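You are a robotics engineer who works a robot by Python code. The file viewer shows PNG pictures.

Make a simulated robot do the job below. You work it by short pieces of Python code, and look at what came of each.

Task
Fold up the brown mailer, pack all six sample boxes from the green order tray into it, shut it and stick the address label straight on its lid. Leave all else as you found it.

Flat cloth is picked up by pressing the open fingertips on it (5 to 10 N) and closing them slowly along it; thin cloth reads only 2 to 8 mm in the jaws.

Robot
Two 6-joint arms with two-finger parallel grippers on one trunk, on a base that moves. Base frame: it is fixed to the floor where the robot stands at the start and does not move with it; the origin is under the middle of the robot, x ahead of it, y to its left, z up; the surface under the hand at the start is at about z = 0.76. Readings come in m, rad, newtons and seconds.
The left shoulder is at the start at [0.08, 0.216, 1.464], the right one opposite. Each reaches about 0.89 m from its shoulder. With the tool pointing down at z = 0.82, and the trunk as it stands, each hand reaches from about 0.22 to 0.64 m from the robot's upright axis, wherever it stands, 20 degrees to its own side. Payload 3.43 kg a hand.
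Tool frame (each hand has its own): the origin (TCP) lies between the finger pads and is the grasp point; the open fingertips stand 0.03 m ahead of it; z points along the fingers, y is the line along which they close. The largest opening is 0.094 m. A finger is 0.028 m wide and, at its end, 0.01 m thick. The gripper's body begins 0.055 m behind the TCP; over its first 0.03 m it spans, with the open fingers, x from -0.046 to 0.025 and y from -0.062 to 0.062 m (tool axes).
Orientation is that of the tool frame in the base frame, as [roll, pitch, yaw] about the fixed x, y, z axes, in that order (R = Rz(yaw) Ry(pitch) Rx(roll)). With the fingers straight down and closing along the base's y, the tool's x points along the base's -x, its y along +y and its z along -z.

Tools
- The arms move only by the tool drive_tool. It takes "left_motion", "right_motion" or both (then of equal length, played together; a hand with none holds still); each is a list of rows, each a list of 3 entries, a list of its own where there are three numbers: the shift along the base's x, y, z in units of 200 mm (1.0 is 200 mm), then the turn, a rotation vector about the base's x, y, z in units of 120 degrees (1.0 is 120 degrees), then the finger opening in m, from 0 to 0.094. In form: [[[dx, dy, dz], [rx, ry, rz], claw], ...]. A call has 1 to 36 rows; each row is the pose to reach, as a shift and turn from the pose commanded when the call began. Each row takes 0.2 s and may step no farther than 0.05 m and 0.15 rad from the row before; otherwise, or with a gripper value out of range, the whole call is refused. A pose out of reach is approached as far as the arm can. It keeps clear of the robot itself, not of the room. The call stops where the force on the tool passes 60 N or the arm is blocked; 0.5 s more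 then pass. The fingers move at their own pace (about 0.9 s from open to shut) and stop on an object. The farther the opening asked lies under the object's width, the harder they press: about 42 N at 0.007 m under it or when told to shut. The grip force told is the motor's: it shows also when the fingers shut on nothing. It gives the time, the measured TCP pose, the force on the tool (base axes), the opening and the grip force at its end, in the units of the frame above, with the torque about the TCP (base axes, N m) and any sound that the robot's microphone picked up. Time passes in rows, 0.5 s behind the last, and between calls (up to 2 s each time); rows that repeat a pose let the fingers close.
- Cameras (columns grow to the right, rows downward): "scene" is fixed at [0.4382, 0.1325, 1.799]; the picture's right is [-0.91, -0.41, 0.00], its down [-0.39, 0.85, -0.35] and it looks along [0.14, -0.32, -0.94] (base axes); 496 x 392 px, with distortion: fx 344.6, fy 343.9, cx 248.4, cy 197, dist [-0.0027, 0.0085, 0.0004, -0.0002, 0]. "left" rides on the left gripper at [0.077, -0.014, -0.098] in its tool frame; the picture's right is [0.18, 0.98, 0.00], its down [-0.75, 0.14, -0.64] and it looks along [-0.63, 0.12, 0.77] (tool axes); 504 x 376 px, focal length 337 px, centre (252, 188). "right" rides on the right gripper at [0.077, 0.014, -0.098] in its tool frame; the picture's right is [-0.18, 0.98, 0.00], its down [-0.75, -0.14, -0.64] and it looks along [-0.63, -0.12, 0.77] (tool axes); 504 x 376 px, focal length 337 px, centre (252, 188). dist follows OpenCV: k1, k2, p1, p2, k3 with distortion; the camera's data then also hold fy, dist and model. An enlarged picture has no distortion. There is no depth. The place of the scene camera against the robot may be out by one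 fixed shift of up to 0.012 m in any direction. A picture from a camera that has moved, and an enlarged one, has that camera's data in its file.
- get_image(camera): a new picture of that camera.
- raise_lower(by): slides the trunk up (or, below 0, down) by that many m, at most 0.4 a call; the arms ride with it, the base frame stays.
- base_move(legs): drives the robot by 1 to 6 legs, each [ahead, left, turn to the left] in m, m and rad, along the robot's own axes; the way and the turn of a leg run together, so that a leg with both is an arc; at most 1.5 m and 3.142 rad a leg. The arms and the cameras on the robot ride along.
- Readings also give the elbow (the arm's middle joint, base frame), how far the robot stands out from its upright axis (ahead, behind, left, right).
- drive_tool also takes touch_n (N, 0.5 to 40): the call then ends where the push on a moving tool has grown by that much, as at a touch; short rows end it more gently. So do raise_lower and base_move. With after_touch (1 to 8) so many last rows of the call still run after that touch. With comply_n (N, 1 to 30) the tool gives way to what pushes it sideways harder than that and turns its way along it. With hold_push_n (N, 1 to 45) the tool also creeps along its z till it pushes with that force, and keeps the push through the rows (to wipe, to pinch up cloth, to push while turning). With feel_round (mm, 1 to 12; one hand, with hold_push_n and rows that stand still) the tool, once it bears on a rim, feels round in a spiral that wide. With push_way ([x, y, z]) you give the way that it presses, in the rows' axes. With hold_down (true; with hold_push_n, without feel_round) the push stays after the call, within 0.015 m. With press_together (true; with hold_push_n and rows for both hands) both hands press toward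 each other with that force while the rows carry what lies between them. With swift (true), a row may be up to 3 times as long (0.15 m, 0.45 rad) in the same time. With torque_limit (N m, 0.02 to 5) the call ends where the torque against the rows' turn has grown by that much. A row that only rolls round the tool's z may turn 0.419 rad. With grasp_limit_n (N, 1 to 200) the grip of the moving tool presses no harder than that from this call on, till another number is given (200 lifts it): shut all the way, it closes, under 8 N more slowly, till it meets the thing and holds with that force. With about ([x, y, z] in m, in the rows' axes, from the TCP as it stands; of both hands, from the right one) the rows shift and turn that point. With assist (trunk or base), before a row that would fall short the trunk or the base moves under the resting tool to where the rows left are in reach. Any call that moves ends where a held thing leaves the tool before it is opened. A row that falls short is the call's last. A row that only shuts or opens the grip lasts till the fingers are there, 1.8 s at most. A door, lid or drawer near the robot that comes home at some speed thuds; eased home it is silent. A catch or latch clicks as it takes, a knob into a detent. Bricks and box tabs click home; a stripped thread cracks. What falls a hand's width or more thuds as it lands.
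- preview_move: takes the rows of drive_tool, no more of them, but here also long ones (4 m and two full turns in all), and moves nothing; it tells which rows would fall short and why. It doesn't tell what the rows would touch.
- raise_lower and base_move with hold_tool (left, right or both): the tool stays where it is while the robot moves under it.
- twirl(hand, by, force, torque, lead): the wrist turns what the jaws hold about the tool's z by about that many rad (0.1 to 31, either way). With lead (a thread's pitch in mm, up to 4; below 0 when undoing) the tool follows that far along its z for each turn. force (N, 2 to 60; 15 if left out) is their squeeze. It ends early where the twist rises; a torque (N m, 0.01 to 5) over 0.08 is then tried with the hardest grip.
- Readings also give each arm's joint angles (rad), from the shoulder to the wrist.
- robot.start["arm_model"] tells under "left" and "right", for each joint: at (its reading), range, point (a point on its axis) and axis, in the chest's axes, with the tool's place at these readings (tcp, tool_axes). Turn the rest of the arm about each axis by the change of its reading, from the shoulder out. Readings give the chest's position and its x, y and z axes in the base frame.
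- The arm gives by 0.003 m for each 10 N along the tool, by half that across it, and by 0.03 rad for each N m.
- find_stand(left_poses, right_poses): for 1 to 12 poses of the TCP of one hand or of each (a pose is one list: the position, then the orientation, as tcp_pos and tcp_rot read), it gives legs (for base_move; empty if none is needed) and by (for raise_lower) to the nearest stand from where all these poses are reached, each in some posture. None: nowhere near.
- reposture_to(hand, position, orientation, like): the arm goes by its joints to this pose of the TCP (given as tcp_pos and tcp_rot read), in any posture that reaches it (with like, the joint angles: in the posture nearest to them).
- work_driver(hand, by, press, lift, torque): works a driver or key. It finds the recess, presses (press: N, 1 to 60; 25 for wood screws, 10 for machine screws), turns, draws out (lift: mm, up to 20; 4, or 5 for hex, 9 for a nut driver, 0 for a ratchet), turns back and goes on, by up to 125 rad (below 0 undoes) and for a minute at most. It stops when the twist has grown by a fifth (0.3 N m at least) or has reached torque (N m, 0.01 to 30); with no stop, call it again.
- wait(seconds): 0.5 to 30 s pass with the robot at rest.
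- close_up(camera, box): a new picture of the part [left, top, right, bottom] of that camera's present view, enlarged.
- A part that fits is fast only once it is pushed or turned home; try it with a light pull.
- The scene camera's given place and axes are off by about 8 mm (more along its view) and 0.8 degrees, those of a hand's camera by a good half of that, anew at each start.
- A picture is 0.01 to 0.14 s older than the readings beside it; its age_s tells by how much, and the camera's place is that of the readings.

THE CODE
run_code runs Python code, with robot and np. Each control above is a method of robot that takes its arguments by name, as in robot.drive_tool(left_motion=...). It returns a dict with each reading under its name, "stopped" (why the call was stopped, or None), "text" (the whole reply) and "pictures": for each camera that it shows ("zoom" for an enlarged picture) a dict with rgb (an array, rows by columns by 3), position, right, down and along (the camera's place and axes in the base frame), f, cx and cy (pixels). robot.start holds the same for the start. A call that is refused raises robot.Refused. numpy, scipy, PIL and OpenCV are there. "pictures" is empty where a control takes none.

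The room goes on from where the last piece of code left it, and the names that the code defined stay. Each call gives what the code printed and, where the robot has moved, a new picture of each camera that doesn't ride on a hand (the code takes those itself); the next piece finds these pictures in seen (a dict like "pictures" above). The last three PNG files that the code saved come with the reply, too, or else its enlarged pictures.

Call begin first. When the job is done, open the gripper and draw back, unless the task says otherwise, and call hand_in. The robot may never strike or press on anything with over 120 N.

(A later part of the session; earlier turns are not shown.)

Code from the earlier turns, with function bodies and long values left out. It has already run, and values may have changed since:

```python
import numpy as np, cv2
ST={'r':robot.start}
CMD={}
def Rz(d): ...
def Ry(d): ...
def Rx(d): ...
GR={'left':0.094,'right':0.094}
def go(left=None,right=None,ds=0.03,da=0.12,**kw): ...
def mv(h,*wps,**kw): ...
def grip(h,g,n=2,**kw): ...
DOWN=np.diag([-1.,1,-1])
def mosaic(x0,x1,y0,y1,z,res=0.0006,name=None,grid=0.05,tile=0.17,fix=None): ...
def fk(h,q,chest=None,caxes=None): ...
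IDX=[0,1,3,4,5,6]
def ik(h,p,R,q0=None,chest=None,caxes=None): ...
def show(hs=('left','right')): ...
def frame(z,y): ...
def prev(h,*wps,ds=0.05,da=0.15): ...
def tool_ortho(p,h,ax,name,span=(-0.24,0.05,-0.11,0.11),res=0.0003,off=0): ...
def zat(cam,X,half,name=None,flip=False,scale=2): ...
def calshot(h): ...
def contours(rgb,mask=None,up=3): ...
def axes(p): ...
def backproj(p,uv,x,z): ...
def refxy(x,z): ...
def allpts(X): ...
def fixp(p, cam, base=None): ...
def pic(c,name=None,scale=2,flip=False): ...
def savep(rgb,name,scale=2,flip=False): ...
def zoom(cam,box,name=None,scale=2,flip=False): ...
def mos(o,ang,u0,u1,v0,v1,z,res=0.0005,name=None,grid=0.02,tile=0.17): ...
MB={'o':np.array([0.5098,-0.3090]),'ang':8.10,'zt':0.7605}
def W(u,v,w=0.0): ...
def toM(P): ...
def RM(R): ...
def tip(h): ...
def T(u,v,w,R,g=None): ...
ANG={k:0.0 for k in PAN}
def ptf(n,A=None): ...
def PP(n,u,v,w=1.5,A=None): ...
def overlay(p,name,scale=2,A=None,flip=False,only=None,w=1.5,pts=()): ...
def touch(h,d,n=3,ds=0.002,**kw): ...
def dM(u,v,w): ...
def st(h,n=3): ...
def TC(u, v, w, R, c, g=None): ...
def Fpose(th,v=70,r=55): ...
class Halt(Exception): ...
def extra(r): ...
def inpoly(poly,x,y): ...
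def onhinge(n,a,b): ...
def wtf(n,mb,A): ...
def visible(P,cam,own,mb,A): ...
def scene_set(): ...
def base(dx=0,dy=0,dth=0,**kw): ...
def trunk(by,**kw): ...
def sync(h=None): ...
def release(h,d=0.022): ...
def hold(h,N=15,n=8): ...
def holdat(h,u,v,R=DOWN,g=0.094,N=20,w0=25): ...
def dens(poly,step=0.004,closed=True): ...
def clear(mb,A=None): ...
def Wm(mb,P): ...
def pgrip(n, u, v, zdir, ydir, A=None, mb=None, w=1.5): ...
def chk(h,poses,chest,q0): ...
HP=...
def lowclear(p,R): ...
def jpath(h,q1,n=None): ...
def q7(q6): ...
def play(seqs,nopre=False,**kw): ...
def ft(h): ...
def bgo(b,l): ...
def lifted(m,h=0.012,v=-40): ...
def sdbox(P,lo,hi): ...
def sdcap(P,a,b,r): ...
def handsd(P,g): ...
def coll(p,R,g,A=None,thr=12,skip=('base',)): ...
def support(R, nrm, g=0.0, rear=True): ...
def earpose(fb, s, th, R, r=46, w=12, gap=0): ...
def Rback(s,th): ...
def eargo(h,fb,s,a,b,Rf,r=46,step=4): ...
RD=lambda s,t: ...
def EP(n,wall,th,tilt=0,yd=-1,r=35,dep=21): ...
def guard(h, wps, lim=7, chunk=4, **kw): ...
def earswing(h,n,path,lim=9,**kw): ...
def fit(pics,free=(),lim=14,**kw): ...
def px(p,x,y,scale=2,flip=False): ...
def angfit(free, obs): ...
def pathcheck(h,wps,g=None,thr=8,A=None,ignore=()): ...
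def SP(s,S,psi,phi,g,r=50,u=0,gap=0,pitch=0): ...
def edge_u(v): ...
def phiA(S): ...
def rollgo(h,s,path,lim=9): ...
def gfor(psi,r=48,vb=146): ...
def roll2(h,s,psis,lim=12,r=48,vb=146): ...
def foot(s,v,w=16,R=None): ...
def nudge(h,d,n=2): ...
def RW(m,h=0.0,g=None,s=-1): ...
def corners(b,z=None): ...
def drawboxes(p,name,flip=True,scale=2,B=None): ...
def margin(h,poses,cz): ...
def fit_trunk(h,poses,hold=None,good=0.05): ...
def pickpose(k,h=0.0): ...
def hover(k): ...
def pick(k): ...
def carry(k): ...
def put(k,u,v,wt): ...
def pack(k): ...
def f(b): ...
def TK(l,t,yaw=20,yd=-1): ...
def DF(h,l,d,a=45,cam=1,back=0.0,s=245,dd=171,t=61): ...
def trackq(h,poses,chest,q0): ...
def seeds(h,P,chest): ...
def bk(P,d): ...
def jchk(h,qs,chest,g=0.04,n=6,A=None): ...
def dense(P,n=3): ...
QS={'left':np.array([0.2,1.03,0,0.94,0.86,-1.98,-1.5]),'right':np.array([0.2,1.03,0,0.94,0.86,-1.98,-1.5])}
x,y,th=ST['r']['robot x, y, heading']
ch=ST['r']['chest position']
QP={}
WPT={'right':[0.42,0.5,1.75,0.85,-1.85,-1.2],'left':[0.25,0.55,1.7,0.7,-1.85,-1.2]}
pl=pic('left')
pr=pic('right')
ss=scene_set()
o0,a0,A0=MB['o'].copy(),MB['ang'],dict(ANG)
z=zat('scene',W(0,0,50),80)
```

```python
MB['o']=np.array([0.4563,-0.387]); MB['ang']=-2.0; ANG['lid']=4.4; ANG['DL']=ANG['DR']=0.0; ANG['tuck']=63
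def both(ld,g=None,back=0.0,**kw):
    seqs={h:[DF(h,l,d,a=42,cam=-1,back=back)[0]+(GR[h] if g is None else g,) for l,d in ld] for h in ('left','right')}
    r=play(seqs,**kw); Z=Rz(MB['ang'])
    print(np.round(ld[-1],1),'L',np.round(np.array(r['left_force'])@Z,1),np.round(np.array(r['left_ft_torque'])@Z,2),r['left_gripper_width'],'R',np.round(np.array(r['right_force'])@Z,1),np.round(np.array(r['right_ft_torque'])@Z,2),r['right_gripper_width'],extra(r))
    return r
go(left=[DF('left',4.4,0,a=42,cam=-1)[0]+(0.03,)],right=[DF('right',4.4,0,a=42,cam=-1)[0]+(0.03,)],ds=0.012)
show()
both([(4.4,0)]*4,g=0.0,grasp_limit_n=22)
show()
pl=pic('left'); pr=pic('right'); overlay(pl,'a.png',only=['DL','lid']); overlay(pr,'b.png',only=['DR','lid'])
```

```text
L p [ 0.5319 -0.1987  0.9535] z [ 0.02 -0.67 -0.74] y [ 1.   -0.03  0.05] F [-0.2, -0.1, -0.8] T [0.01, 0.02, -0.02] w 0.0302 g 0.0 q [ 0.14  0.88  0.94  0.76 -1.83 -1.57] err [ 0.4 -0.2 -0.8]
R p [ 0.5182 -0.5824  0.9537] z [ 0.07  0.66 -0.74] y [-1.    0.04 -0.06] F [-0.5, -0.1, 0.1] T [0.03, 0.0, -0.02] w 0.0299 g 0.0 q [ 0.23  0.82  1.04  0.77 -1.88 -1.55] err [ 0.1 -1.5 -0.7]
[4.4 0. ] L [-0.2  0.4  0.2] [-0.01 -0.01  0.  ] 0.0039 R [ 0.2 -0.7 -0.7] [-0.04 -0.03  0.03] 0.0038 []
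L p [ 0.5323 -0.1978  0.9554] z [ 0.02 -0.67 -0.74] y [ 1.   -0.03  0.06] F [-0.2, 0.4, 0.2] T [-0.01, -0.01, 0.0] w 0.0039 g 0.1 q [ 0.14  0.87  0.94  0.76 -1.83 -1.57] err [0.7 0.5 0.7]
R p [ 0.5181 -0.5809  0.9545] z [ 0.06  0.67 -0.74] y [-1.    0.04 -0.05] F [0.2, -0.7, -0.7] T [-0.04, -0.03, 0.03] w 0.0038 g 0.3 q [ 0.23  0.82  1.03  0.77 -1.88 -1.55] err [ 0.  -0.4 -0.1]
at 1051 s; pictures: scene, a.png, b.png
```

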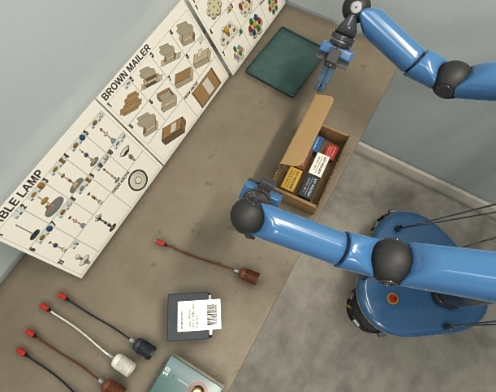

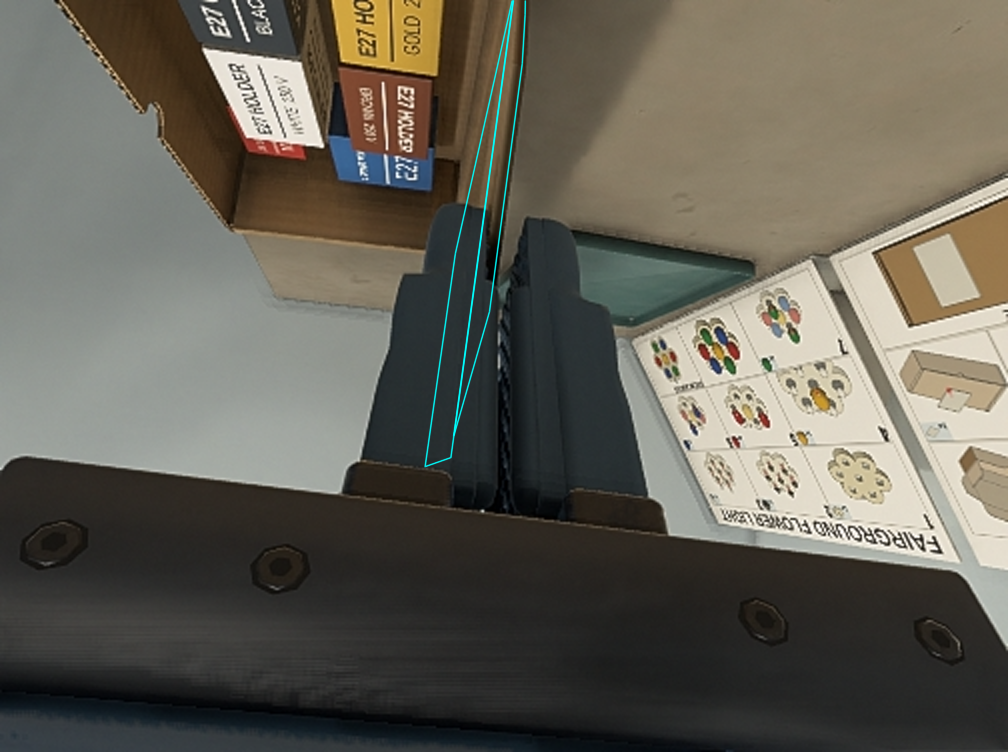

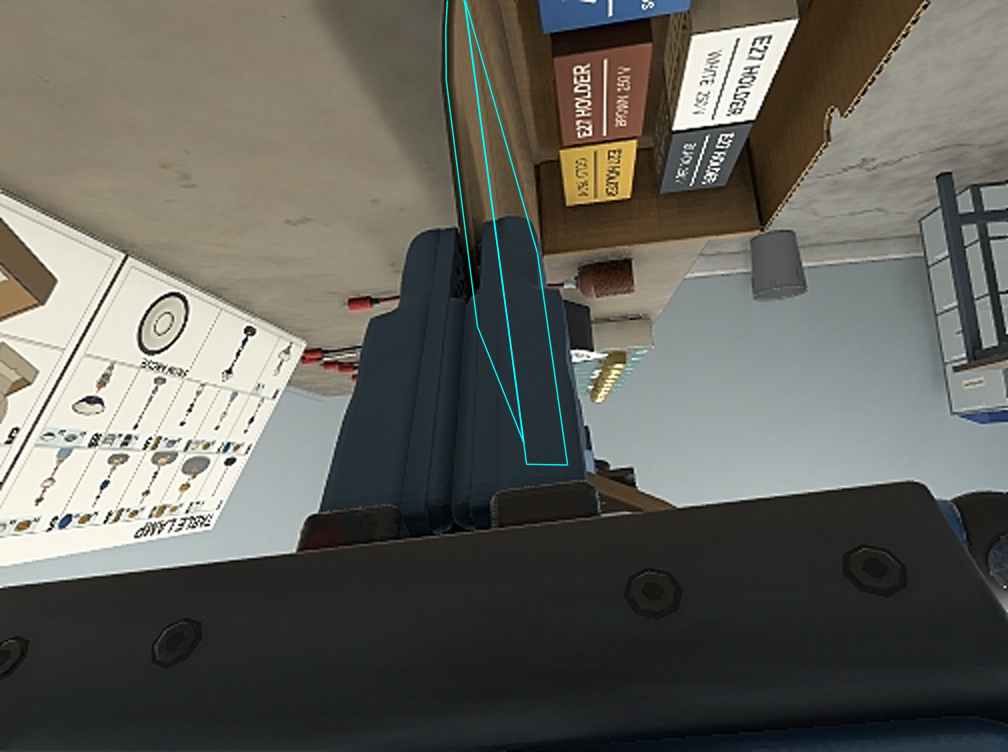

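```python
both([(4.4,0)]*4,g=0.0); print(ST['r']['left_grasp_force'],ST['r']['right_grasp_force'])
assert 0.001<ST['r']['left_gripper_width']<0.0035 and 0.001<ST['r']['right_gripper_width']<0.0035
def big(lim=9):
    r=ST['r']
    if max(np.linalg.norm(r['left_force']),np.linalg.norm(r['right_force']))>lim: raise Halt('force')
P=[(4.4,0),(4.4,20),(4.4,40),(4.4,60),(4.4,78),(4.4,94)]
for a,b in zip(P[:-1],P[1:]): both(dense([a,b],5)); big()
ANG['DL']=ANG['DR']=94
show()
pl=pic('left'); pr=pic('right'); overlay(pl,'a.png',only=['DL','TL','B']); overlay(pr,'b.png',only=['DR','TR','B'])
z=zat('scene',W(0,0,50),90); overlay(z,'c.png',flip=True,only=['F','TL','TR','SL','SR','tuck','lid','DL','DR'],scale=2)
```

```text
[4.4 0. ] L [-0.1  0.3  0.9] [0.31 0.14 0.02] 0.002 R [0.1 0.9 0.8] [-0.01 -0.09 -0.01] 0.0022 []
22.1 22.4
[ 4.4 20. ] L [ 0.8  0.7 -0.4] [ 0.03  0.03 -0.05] 0.002 R [-0.6 -1.9  0.7] [-0.01 -0.11  0.09] 0.0022 []
[ 4.4 40. ] L [-0.4  0.5  0.8] [ 0.16  0.16 -0.05] 0.002 R [-0.1 -0.7 -0.1] [ 0.03 -0.12  0.04] 0.0022 []
[ 4.4 60. ] L [0.1 2.1 2.9] [0.02 0.16 0.01] 0.002 R [-0.2 -1.   0.3] [ 0.04 -0.4   0.01] 0.0022 []
[ 4.4 78. ] L [ 0.9 -0.5  1.1] [-0.08  0.04 -0.1 ] 0.002 R [-0.4 -0.3  1.3] [-0.09 -0.1   0.06] 0.0022 []
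[ 4.4 94. ] L [ 0.3 -1.3 -0.3] [-0.04 -0.07 -0.14] 0.002 R [0.9 0.9 0.2] [-0.18 -0.08  0.09] 0.0022 []
L p [ 0.4662 -0.2655  0.9516] z [ 0.71  0.02 -0.7 ] y [-0.04  1.   -0.01] F [0.3, -1.3, -0.3] T [-0.04, -0.07, -0.14] w 0.002 g 22.1 q [-0.29  0.3   1.9  -0.23 -1.44  0.27] err [ 0.3 -1.   0.4]
R p [ 0.4571 -0.5097  0.951 ] z [ 0.71 -0.07 -0.7 ] y [0.1  0.99 0.  ] F [0.9, 0.9, 0.2] T [-0.18, -0.07, 0.09] w 0.0022 g 22.3 q [-0.21  0.27  1.96 -0.22 -1.46  0.25] err [-0.1  0.4 -0.1]
at 1060 s; pictures: scene, a.png, b.png, c.png
```

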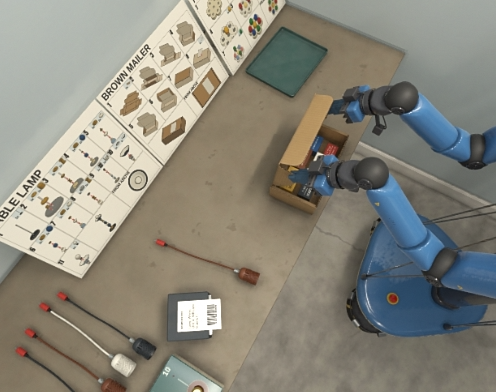

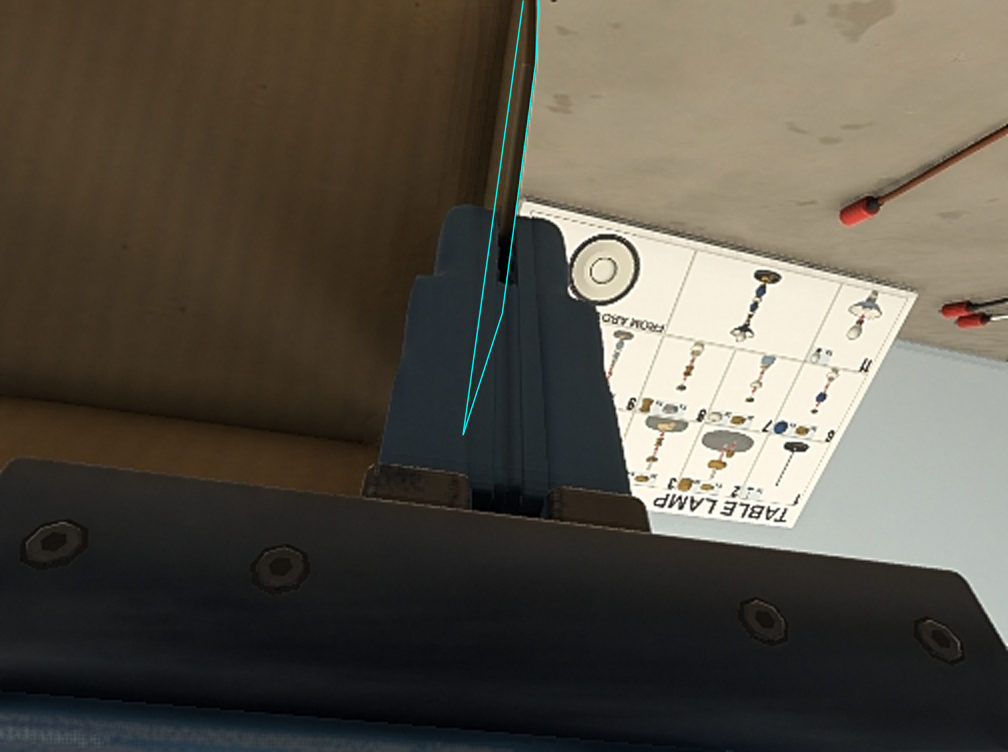

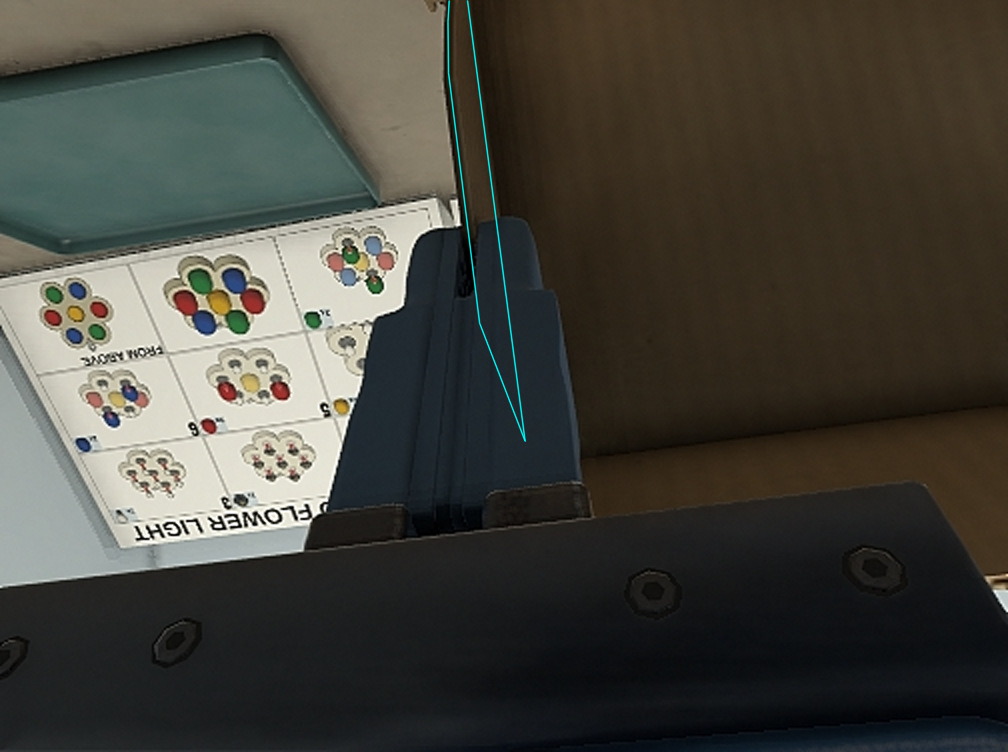

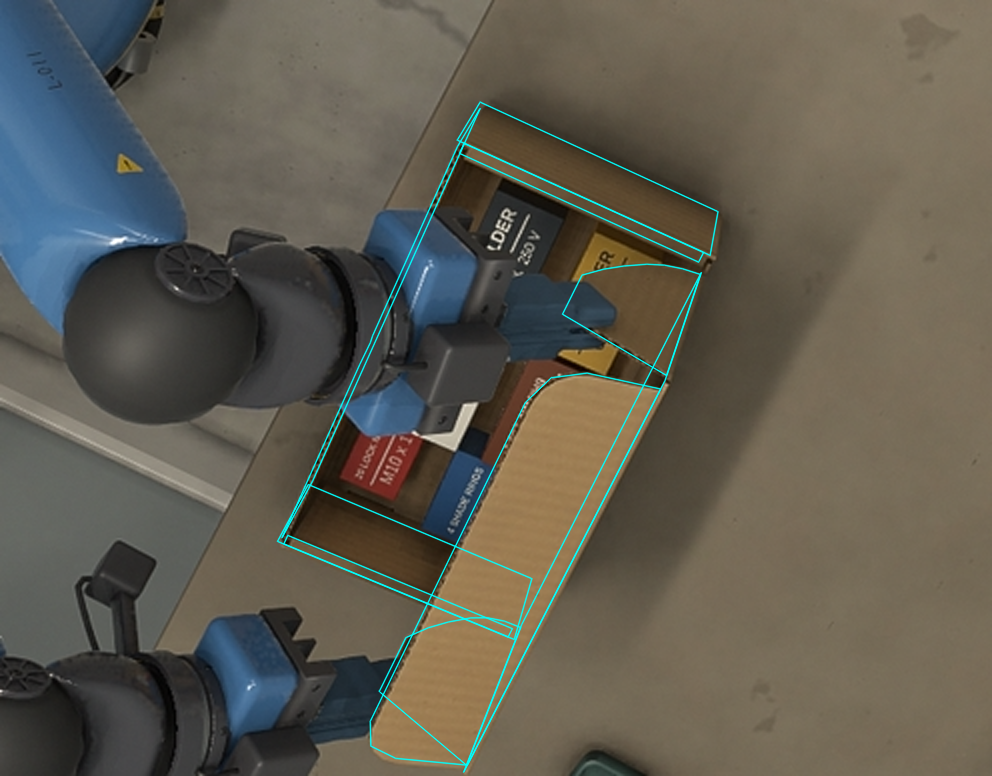

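```python
P=[(4.4,94),(14,94),(21,94),(27,94),(33,94),(39,94)]
for a,b in zip(P[:-1],P[1:]): both(dense([a,b],4)); ANG['lid']=b[0]; big(7)
pl=pic('left'); pr=pic('right'); overlay(pl,'a.png',only=['DL','TL','B']); overlay(pr,'b.png',only=['DR','TR','B'])
z=zat('scene',W(0,0,50),90); overlay(z,'c.png',flip=True,only=['F','TL','TR','SL','SR','tuck','lid','DL','DR'],scale=2)
```

```text
[14. 94.] L [ 0.5 -0.8  2.2] [-0.02 -0.04 -0.11] 0.002 R [ 0.4  0.8 -0.2] [-0.1   0.12  0.13] 0.0022 []
[21. 94.] L [-0.5 -2.3  0.1] [-0.01 -0.28 -0.18] 0.002 R [0.2 1.4 3.3] [-0.16  0.19  0.14] 0.0022 []
[27. 94.] L [ 0.1 -1.3  2.4] [-0.01  0.13 -0.18] 0.002 R [-2.2  1.6  0.8] [-0.16 -0.4   0.08] 0.0022 []
[33. 94.] L [-0.6 -0.8 -0.1] [ 0.06 -0.14 -0.07] 0.002 R [2.2 1.2 1.5] [-0.12  0.15  0.1 ] 0.0022 []
[39. 94.] L [-0.5 -2.2  3.3] [ 0.06  0.33 -0.16] 0.002 R [1.2 2.2 0.4] [-0.17 -0.36  0.1 ] 0.0022 []
at 1066 s; pictures: scene, a.png, b.png, c.png
```

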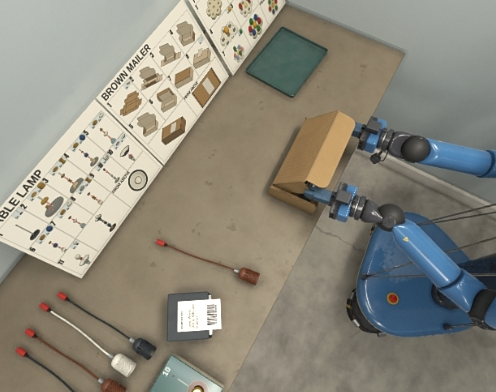

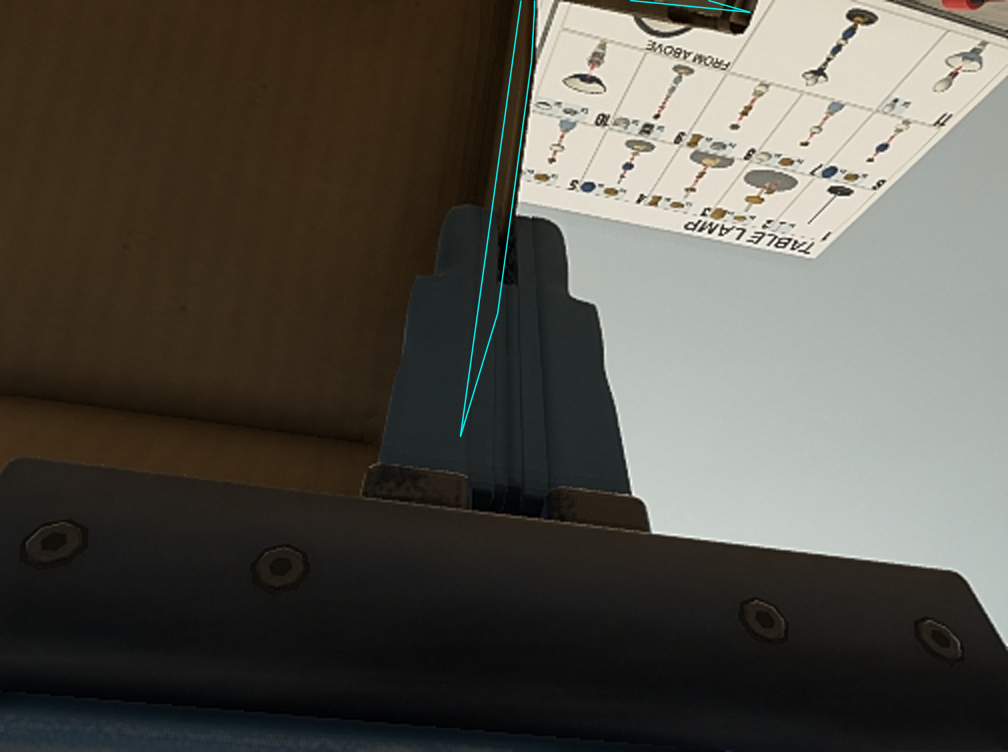

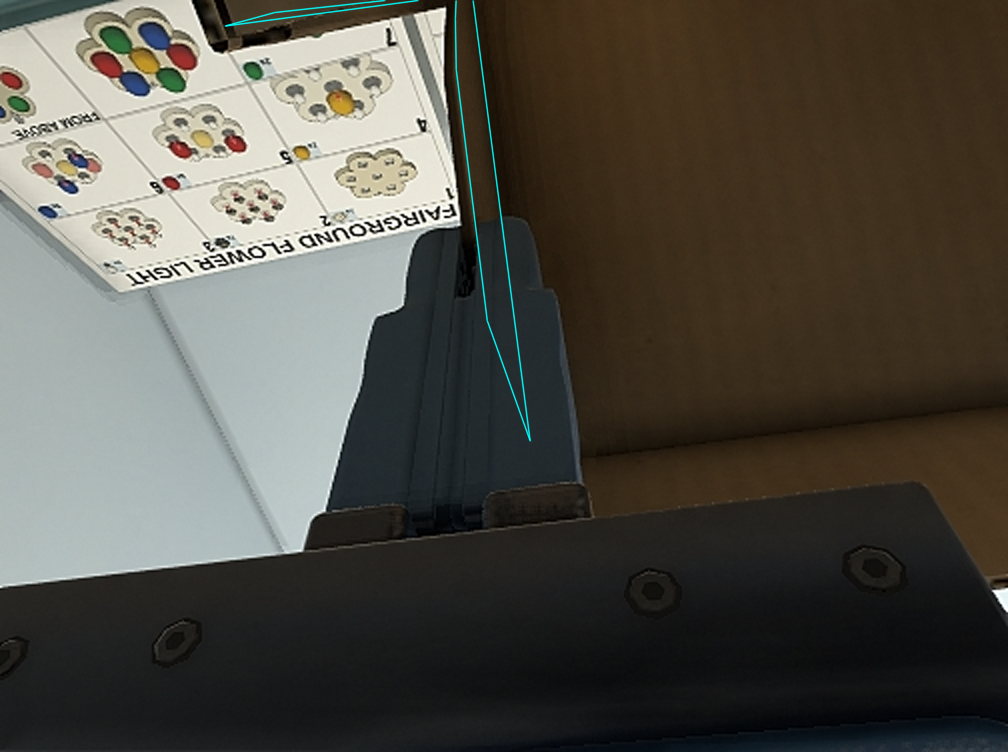

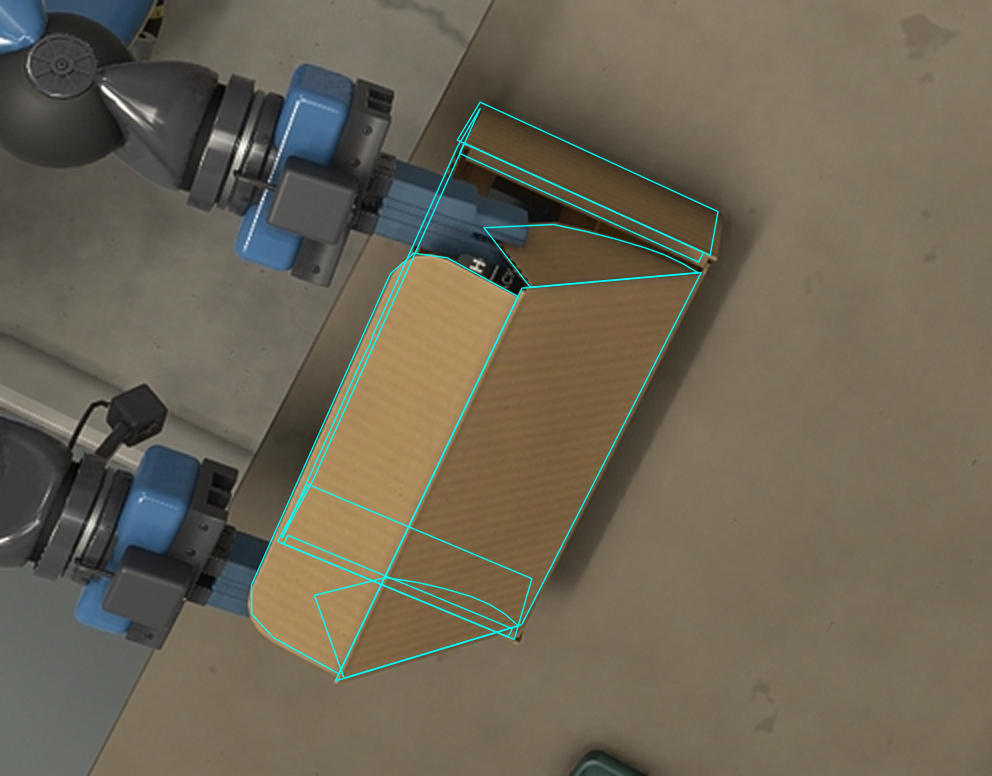

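```python
for h in QS:
    (p,R),A=DF(h,54,93,a=42,cam=-1,t=65); print(h,coll(p,R,0.014,A,thr=20),round(lowclear(p,R),3),np.round((p+HP@R.T)[np.argmin((p+HP@R.T)[:,2])],3))
P=[(39,94),(44,94),(49,93.5),(54,93)]
for a,b in zip(P[:-1],P[1:]): both(dense([a,b],5)); ANG['lid']=b[0]; big(7)
ANG['DL']=ANG['DR']=93
show()
pl=pic('left'); pr=pic('right'); overlay(pl,'a.png',only=['DL','TL','B'],flip=True); overlay(pr,'b.png',only=['DR','TR','B'],flip=True)
z=zat('scene',W(0,0,50),90); overlay(z,'c.png',flip=True,only=['F','TL','TR','SL','SR','tuck','lid','DL','DR'],scale=2)
```

```text
left {'F:tip': 16, 'F:fing': 8, 'tuck:fing': 19, 'eFL:tip': 13, 'eFL:fing': 10, 'SL:tip': 9, 'SL:fing': 7, 'TL:tip': 9, 'TL:fing': 8, 'IL:tip': 10, 'IL:fing': 8, 'DL:tip': 5, 'DL:fing': 5} 0.067 [ 0.277 -0.235  0.74 ]
right {'F:tip': 16, 'F:fing': 8, 'tuck:fing': 19, 'eFR:tip': 13, 'eFR:fing': 10, 'SR:tip': 9, 'SR:fing': 7, 'TR:tip': 9, 'TR:fing': 8, 'IR:tip': 10, 'IR:fing': 8, 'DR:tip': 5, 'DR:fing': 5} 0.062 [ 0.267 -0.526  0.74 ]
[44. 94.] L [ 0.4 -2.9  1.6] [ 0.04 -0.34 -0.13] 0.002 R [ 1.3  1.4 -0.4] [-0.22  0.25  0.09] 0.0022 []
[49.  93.5] L [ 0.9 -0.9  0.2] [ 0.05 -0.09 -0.08] 0.002 R [-0.8  1.5  2.4] [-0.2   0.04  0.  ] 0.0022 []
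[54. 93.] L [ 0.  -0.8 -0.2] [ 0.1   0.36 -0.11] 0.002 R [1.6 1.2 0.5] [-0.16 -0.43  0.  ] 0.0022 []
L p [ 0.3978 -0.2603  0.8549] z [ 1.   -0.    0.08] y [ 0.01  1.   -0.04] F [0.0, -0.8, -0.2] T [0.11, 0.36, -0.11] w 0.002 g 22.3 q [-0.38 -0.13  1.6  -2.02 -0.42  2.06] err [-0.1  0.3  0.1]
R p [ 0.3897 -0.509   0.8536] z [ 0.99 -0.07  0.08] y [0.07 1.   0.04] F [1.6, 1.1, 0.5] T [-0.17, -0.42, 0.0] w 0.0022 g 22.0 q [-0.3  -0.18  1.64 -2.04 -0.42  2.08] err [ 0.4 -0.1 -1.1]
at 1070 s; pictures: scene, a.png, b.png, c.png
```

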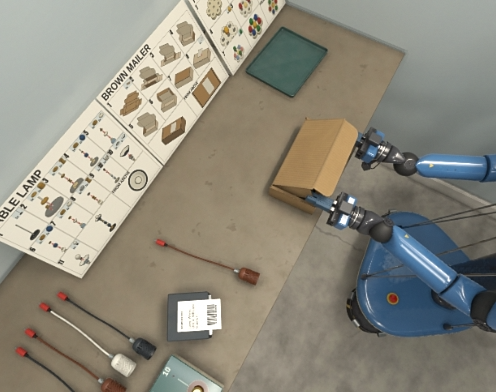

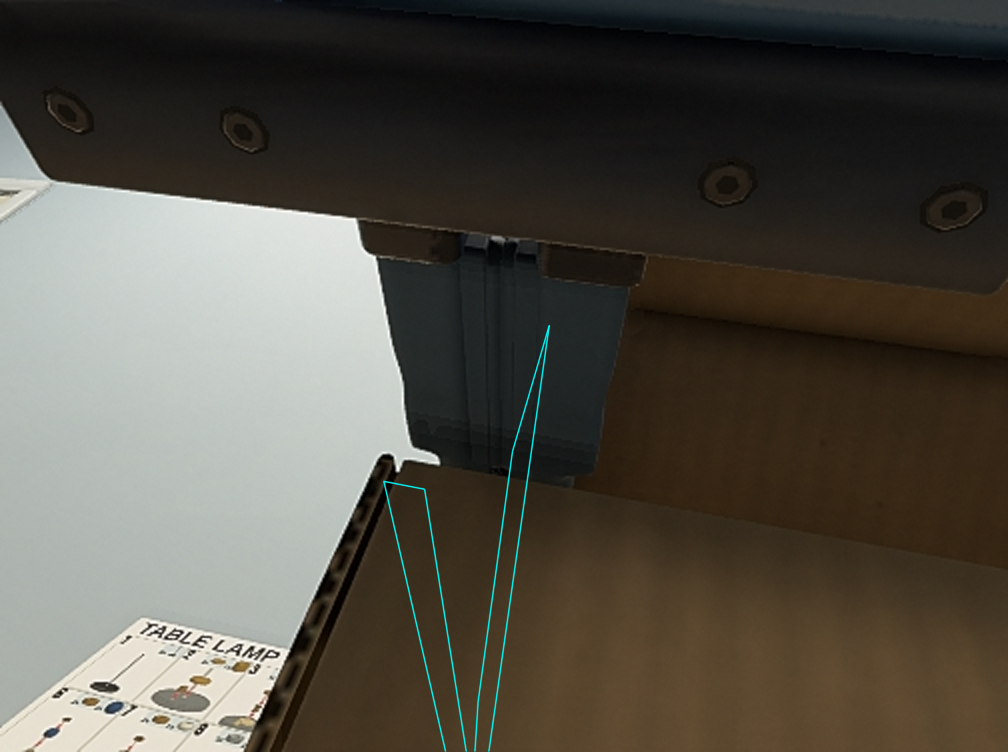

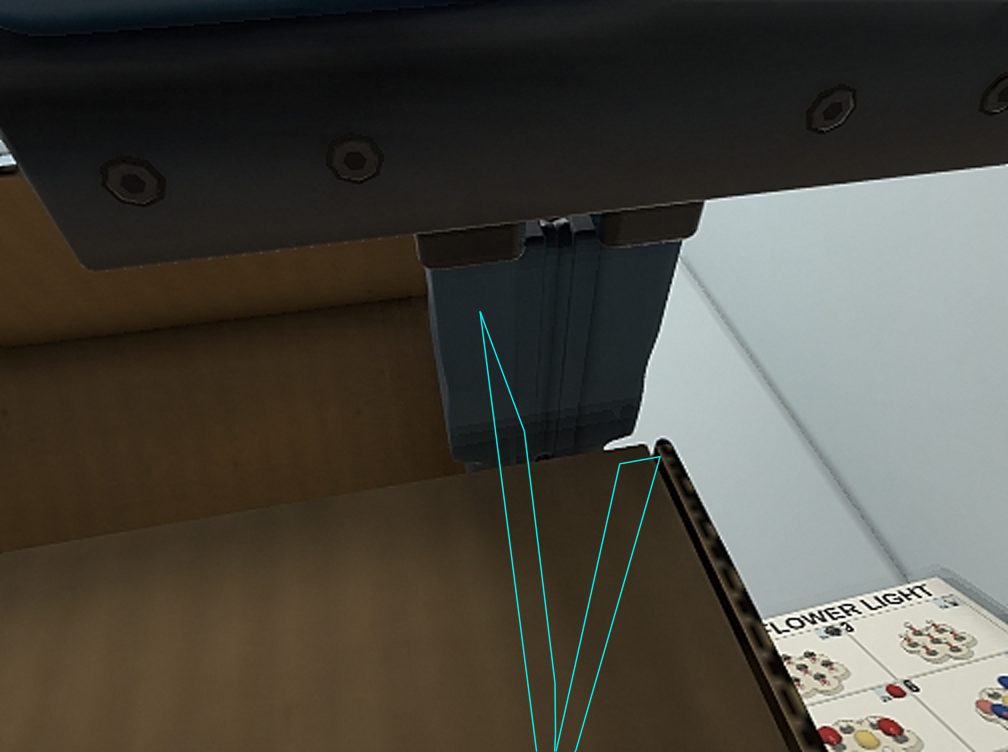

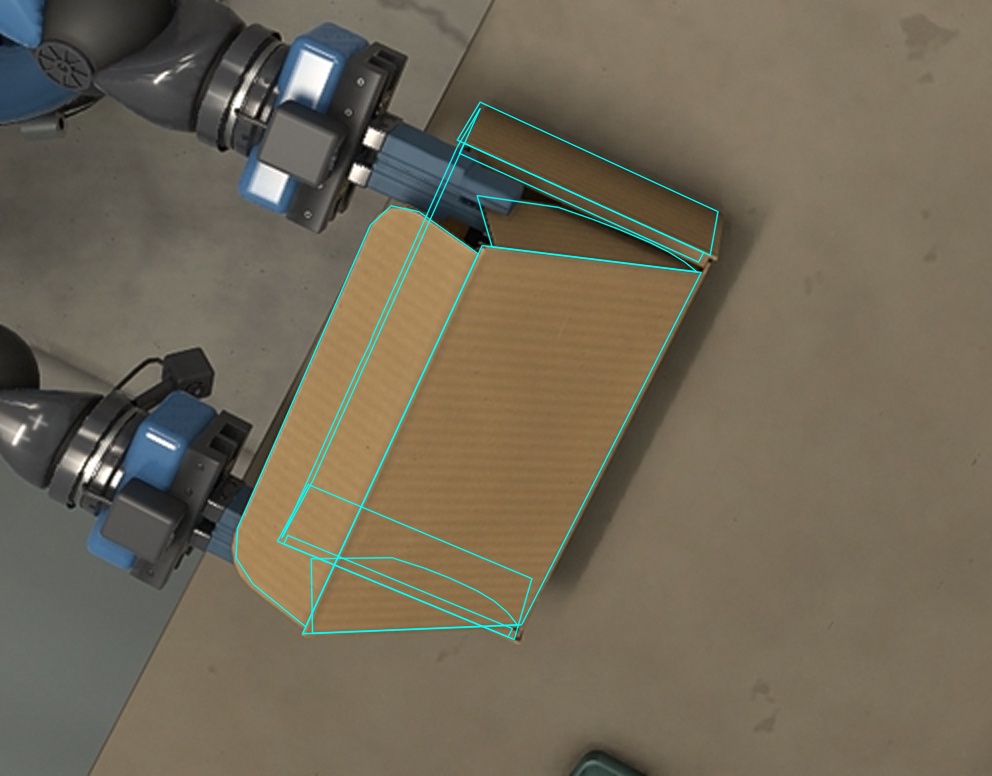

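```python
grip('right',0.018,3)
P=CMD['right']; U=Rz(MB['ang'])
mv('right',(P[0]+U@[-0.03,-0.003,0.001],P[1]),ds=0.008); show(['right'])
mv('right',(P[0]+U@[-0.085,-0.01,0.004],P[1]),ds=0.015); show()
def PC(n,u,v,R,A,off=0.0,g=0.0,r=3.0):
    # put the shut fingertips' nearest point on the outer face of panel n at flat (u,v); R in M axes
    Rp,t=ptf(n,A); nrm=-Rp[:,2]; X=Rp@np.array([u,v,0.0])+t+off*nrm
    d=-R.T@nrm; c=np.array([(14-r)*np.clip(d[0]/0.06,-1,1),(10-r)*np.clip(d[1]/0.06,-1,1),-r])+r*d
    return TC(*X,R,c,g)
ch=ST['r']['chest position']
for nm,RA in [('cam right',Rx(25)@Rz(90)@DOWN),('cam right2',Rx(25)@Ry(-10)@Rz(90)@DOWN)]:
    PA=[PC('lid',200,-10,RA,dict(ANG,lid=l),off=o) for l,o in [(54,50),(54,0),(68,0),(90,0)]]
    print(nm,np.round(RA[:,2],2),np.round(RA[:,0],2)); print(np.round(trackq('right',[p[:2] for p in PA],ch,np.array([0,0.7,0,1.1,0.4,-1.8,-1.5])),2))
    print(coll(*PA[1],dict(ANG),thr=25))
RB=Rx(-15)@Ry(-20)@DOWN
PB=[PC('tuck',326,5,RB,dict(ANG,lid=l,tuck=t),off=o) for l,t,o in [(54,65,30),(54,65,0),(57,85,0),(60,101,0),(63.5,104,0),(68.5,103,0)]]
print(np.round(trackq('left',[p[:2] for p in PB],ch,np.array([0,0.4,0,1.6,0.3,-1.6,0])),2))
print(coll(*PB[-1],dict(ANG,lid=68.5,tuck=103),thr=25))
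```

```text
R p [ 0.3599 -0.5111  0.8567] z [ 0.99 -0.07  0.08] y [0.07 1.   0.05] F [-0.1, 0.3, -0.7] T [0.02, -0.01, 0.01] w 0.0178 g 0.0 q [-0.33 -0.26  1.72 -2.01 -0.44  2.06] err [ 0.4 -0.2  0.9]
L p [ 0.3978 -0.2603  0.855 ] z [ 1.   -0.    0.08] y [ 0.    1.   -0.04] F [0.1, 0.1, 0.3] T [0.04, 0.05, -0.1] w 0.002 g 22.0 q [-0.38 -0.13  1.6  -2.01 -0.42  2.06] err [-0.1  0.3  0.2]
R p [ 0.3047 -0.5161  0.8584] z [ 0.99 -0.07  0.08] y [0.07 1.   0.05] F [0.2, -0.2, 0.4] T [-0.01, -0.05, 0.0] w 0.0178 g 0.0 q [-0.39 -0.41  1.83 -2.   -0.51  2.06] err [ 0.4 -0.1 -0.1]
cam right [ 0.    0.42 -0.91] [-0.   -0.91 -0.42]
[[-0.15  0.87  1.    0.44 -1.76 -1.28  0.  ]
 [-0.16  0.73  1.13  0.44 -1.76 -1.27  0.  ]
 [-0.16  0.7   1.15  0.43 -1.75 -1.27  0.  ]
 [-0.17  0.65  1.17  0.43 -1.72 -1.28  0.  ]]
{'lid:tip': 0, 'lid:fing': 14}
cam right2 [ 0.17  0.42 -0.89] [-0.   -0.91 -0.42]
[[-0.16  0.73  1.25  0.39 -1.7  -1.23  0.  ]
 [-0.18  0.61  1.35  0.38 -1.67 -1.23  0.  ]
 [-0.18  0.58  1.37  0.38 -1.66 -1.23  0.  ]
 [-0.18  0.54  1.36  0.38 -1.62 -1.24  0.  ]]
{'lid:tip': 0, 'lid:fing': 11, 'lid:body': 17, 'tuck:body': 18}
[[-0.46  0.33  2.02  0.09 -1.92  0.52  0.  ]
 [-0.44  0.32  1.94  0.09 -1.83  0.5   0.  ]
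 [-0.44  0.3   1.89  0.09 -1.77  0.49  0.  ]
 [-0.43  0.3   1.85  0.09 -1.72  0.48  0.  ]
 [-0.43  0.29  1.83  0.09 -1.69  0.48  0.  ]
 [-0.43  0.26  1.82  0.09 -1.66  0.47  0.  ]]
{'F:tip': 9, 'lid:tip': 19, 'lid:fing': 17, 'tuck:tip': -1, 'tuck:fing': 11}
at 1074 s; pictures: scene
```

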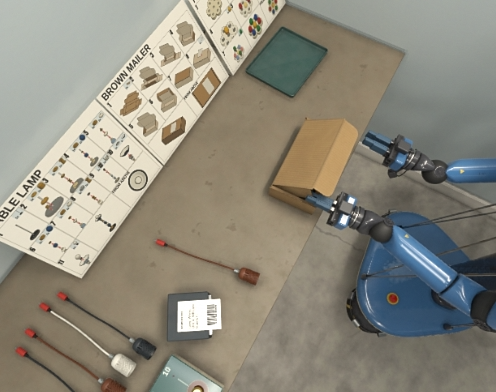

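```python
RA=Rx(25)@Rz(90)@DOWN
PA0=PC('lid',200,-10,RA,dict(ANG),off=0); PA0=(PA0[0]+[0,0,0.09],PA0[1])
qA,e=ik('right',PA0[0],PA0[1],np.array([0,0.7,0,1.1,0.4,-1.8,-1.5])); print(np.round(qA,2),e)
P=CMD['right']; P1=(np.array([0.32,-0.60,1.0]),P[1]); qm,e=ik('right',*P1); print(np.round(qm[IDX],2),e)
print(pathcheck('right',[P1],thr=15))
jchk('right',[qm[IDX],[0.05,0.45,1.8,-0.3,-1.0,0.0],qA[IDX]],ch,g=0,n=6)
def armpts(h,q):
    p,R,pts=fk(h,q); L=[]
    for a,b in [(pts[1],pts[3]),(pts[3],pts[5])]: L+= [a+(b-a)*k for k in np.linspace(0,1,12)]
    return np.array(L),p+HP@R.T
def armgap(ql,qr):
    from scipy.spatial import cKDTree
    a,ha=armpts('left',ql); b,hb=armpts('right',qr); d=lambda x,y: cKDTree(x).query(y)[0].min()
    return np.round([d(a,b)-0.1,d(a,hb)-0.05,d(ha,b)-0.05,d(ha,hb)],3)
for l,t in [(54,65),(63.5,104),(68.5,103)]:
    A=dict(ANG,lid=l,tuck=t); qa,_=ik('right',*PC('lid',200,-10,RA,A)[:2],qA); qb,_=ik('left',*PC('tuck',326,5,RB,A)[:2],np.array([-0.44,0.3,0,1.9,0.09,-1.8,0.5])); print(armgap(qb,qa))
```

```text
[-0.16  0.82  0.    1.26  0.46 -1.95 -1.17] 4.653228952965546e-11
[ 0.09 -0.42  2.28 -2.86  0.21  2.91] 0.00869079355508006
[]
[ 0.354 -0.615  1.059] {} 0.296 [-0.67 -0.55]
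[ 0.382 -0.651  1.1  ] {} 0.189 [-0.69 -0.56]
[ 0.415 -0.693  1.114] {} 0.203 [-0.73 -0.56]
[ 0.46  -0.719  1.103] {} 0.211 [-0.76 -0.57]
[ 0.513 -0.711  1.082] {} 0.221 [-0.75 -0.57]
[ 0.562 -0.663  1.073] {} 0.237 [-0.7  -0.56]
[ 0.576 -0.622  1.039] {} 0.23 [-0.67 -0.54]
[ 0.579 -0.575  1.011] {} 0.214 [-0.64 -0.51]
[ 0.571 -0.527  0.991] {} 0.192 [-0.63 -0.47]
[ 0.553 -0.479  0.98 ] {} 0.182 [-0.61 -0.44]
[ 0.527 -0.436  0.979] {} 0.183 [-0.58 -0.41]
[ 0.495 -0.4    0.987] {} 0.194 [-0.55 -0.37]
[0.097 0.153 0.056 0.07 ]
[0.087 0.124 0.065 0.044]
[0.088 0.122 0.071 0.045]
at 1074 s; pictures: none, as the robot has not moved
```

```python
qc=np.array(ST['r']['right_joint angles'])[IDX]
RT=[[-0.2,-0.35,2.2,-1.3,-0.5,1.4],[0.0,0.3,2.0,-0.1,-1.1,-0.1],[-0.05,0.75,1.5,0.35,-1.8,-0.9],qA[IDX]]
jchk('right',[qc]+RT,ch,g=0.018,n=5)
ql=np.array(ST['r']['left_joint angles'])
for q in RT: print(armgap(ql,np.insert(np.array(q),2,0)))
```

```text
[ 0.313 -0.534  0.885] {'tuck:tip': 25} 0.112 [-0.58 -0.46]
[ 0.321 -0.55   0.912] {'tuck:tip': 35} 0.138 [-0.6  -0.47]
[ 0.326 -0.565  0.939] {} 0.165 [-0.61 -0.47]
[ 0.33  -0.579  0.966] {} 0.192 [-0.62 -0.48]
[ 0.331 -0.591  0.994] {} 0.219 [-0.63 -0.49]
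[ 0.368 -0.611  0.995] {} 0.216 [-0.65 -0.5 ]
[ 0.406 -0.622  0.997] {} 0.145 [-0.66 -0.5 ]
[ 0.443 -0.622  1.004] {} 0.162 [-0.66 -0.51]
[ 0.478 -0.614  1.019] {} 0.187 [-0.65 -0.52]
[ 0.509 -0.597  1.046] {} 0.221 [-0.65 -0.53]
[ 0.527 -0.575  1.029] {} 0.224 [-0.63 -0.52]
[ 0.539 -0.551  1.018] {} 0.223 [-0.63 -0.5 ]
[ 0.544 -0.526  1.014] {} 0.217 [-0.63 -0.48]
[ 0.543 -0.502  1.017] {} 0.22 [-0.63 -0.46]
[ 0.536 -0.48   1.027] {} 0.23 [-0.62 -0.45]
[ 0.53  -0.463  1.017] {} 0.221 [-0.61 -0.43]
[ 0.522 -0.446  1.009] {} 0.213 [-0.6  -0.41]
[ 0.514 -0.43   1.001] {} 0.206 [-0.58 -0.4 ]
[ 0.505 -0.415  0.993] {} 0.199 [-0.57 -0.39]
[ 0.495 -0.4    0.987] {} 0.194 [-0.55 -0.37]
[0.209 0.207 0.219 0.204]
[0.256 0.331 0.265 0.281]
[0.261 0.363 0.262 0.234]
[0.246 0.277 0.241 0.137]
at 1074 s; pictures: none, as the robot has not moved
```

```python
for q in RT:
    mv('right',*jpath('right',q)); GR['right']=0.0
    print(np.round(np.array(ST['r']['right_joint angles'])[IDX],2),ST['r']['left_force'],ST['r']['chest position'])
PA=PC('lid',200,-10,RA,dict(ANG),off=15)
mv('right',PA,grasp_limit_n=200); show()
pr=pic('right'); ss=scene_set(); fit([pr]+ss,['lid','tuck'])
overlay(pr,'b.png',only=['lid','tuck','DR','TR','SR'])
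z=zat('scene',W(0,0,50),90); overlay(z,'c.png',flip=True,only=['F','TL','TR','SL','SR','tuck','lid','DL','DR'],scale=2)
```

```text
[-0.2  -0.35  2.2  -1.3  -0.5   1.4 ] [0.2, -0.6, 0.8] [-0.1653, -0.3636, 1.2708]
[ 0.    0.3   2.01 -0.1  -1.11 -0.1 ] [-0.6, -0.5, 1.1] [-0.1654, -0.3635, 1.2708]
[-0.05  0.74  1.51  0.35 -1.8  -0.9 ] [-0.8, 0.6, 0.4] [-0.1653, -0.3635, 1.2708]
[-0.16  0.82  1.26  0.46 -1.96 -1.17] [-1.5, 0.3, 0.6] [-0.1653, -0.3636, 1.2708]
L p [ 0.3976 -0.2603  0.855 ] z [ 1.   -0.    0.08] y [ 0.    1.   -0.04] F [-1.1, -0.4, 1.2] T [0.04, -0.02, -0.08] w 0.002 g 22.3 q [-0.38 -0.13  1.6  -2.01 -0.43  2.06] err [-0.3  0.3  0.2]
R p [ 0.5038 -0.3998  0.9103] z [ 0.02  0.42 -0.91] y [-1.    0.04 -0.  ] F [0.5, -0.3, -0.1] T [0.02, 0.0, -0.02] w 0.0002 g 0.0 q [-0.16  0.77  1.1   0.44 -1.76 -1.27] err [-0.1  0.2  0.9]
fit o [ 0.4597 -0.3881] ang -2.08 {'lid': 55.7, 'tuck': 59.9}
at 1087 s; pictures: scene, b.png, c.png
```

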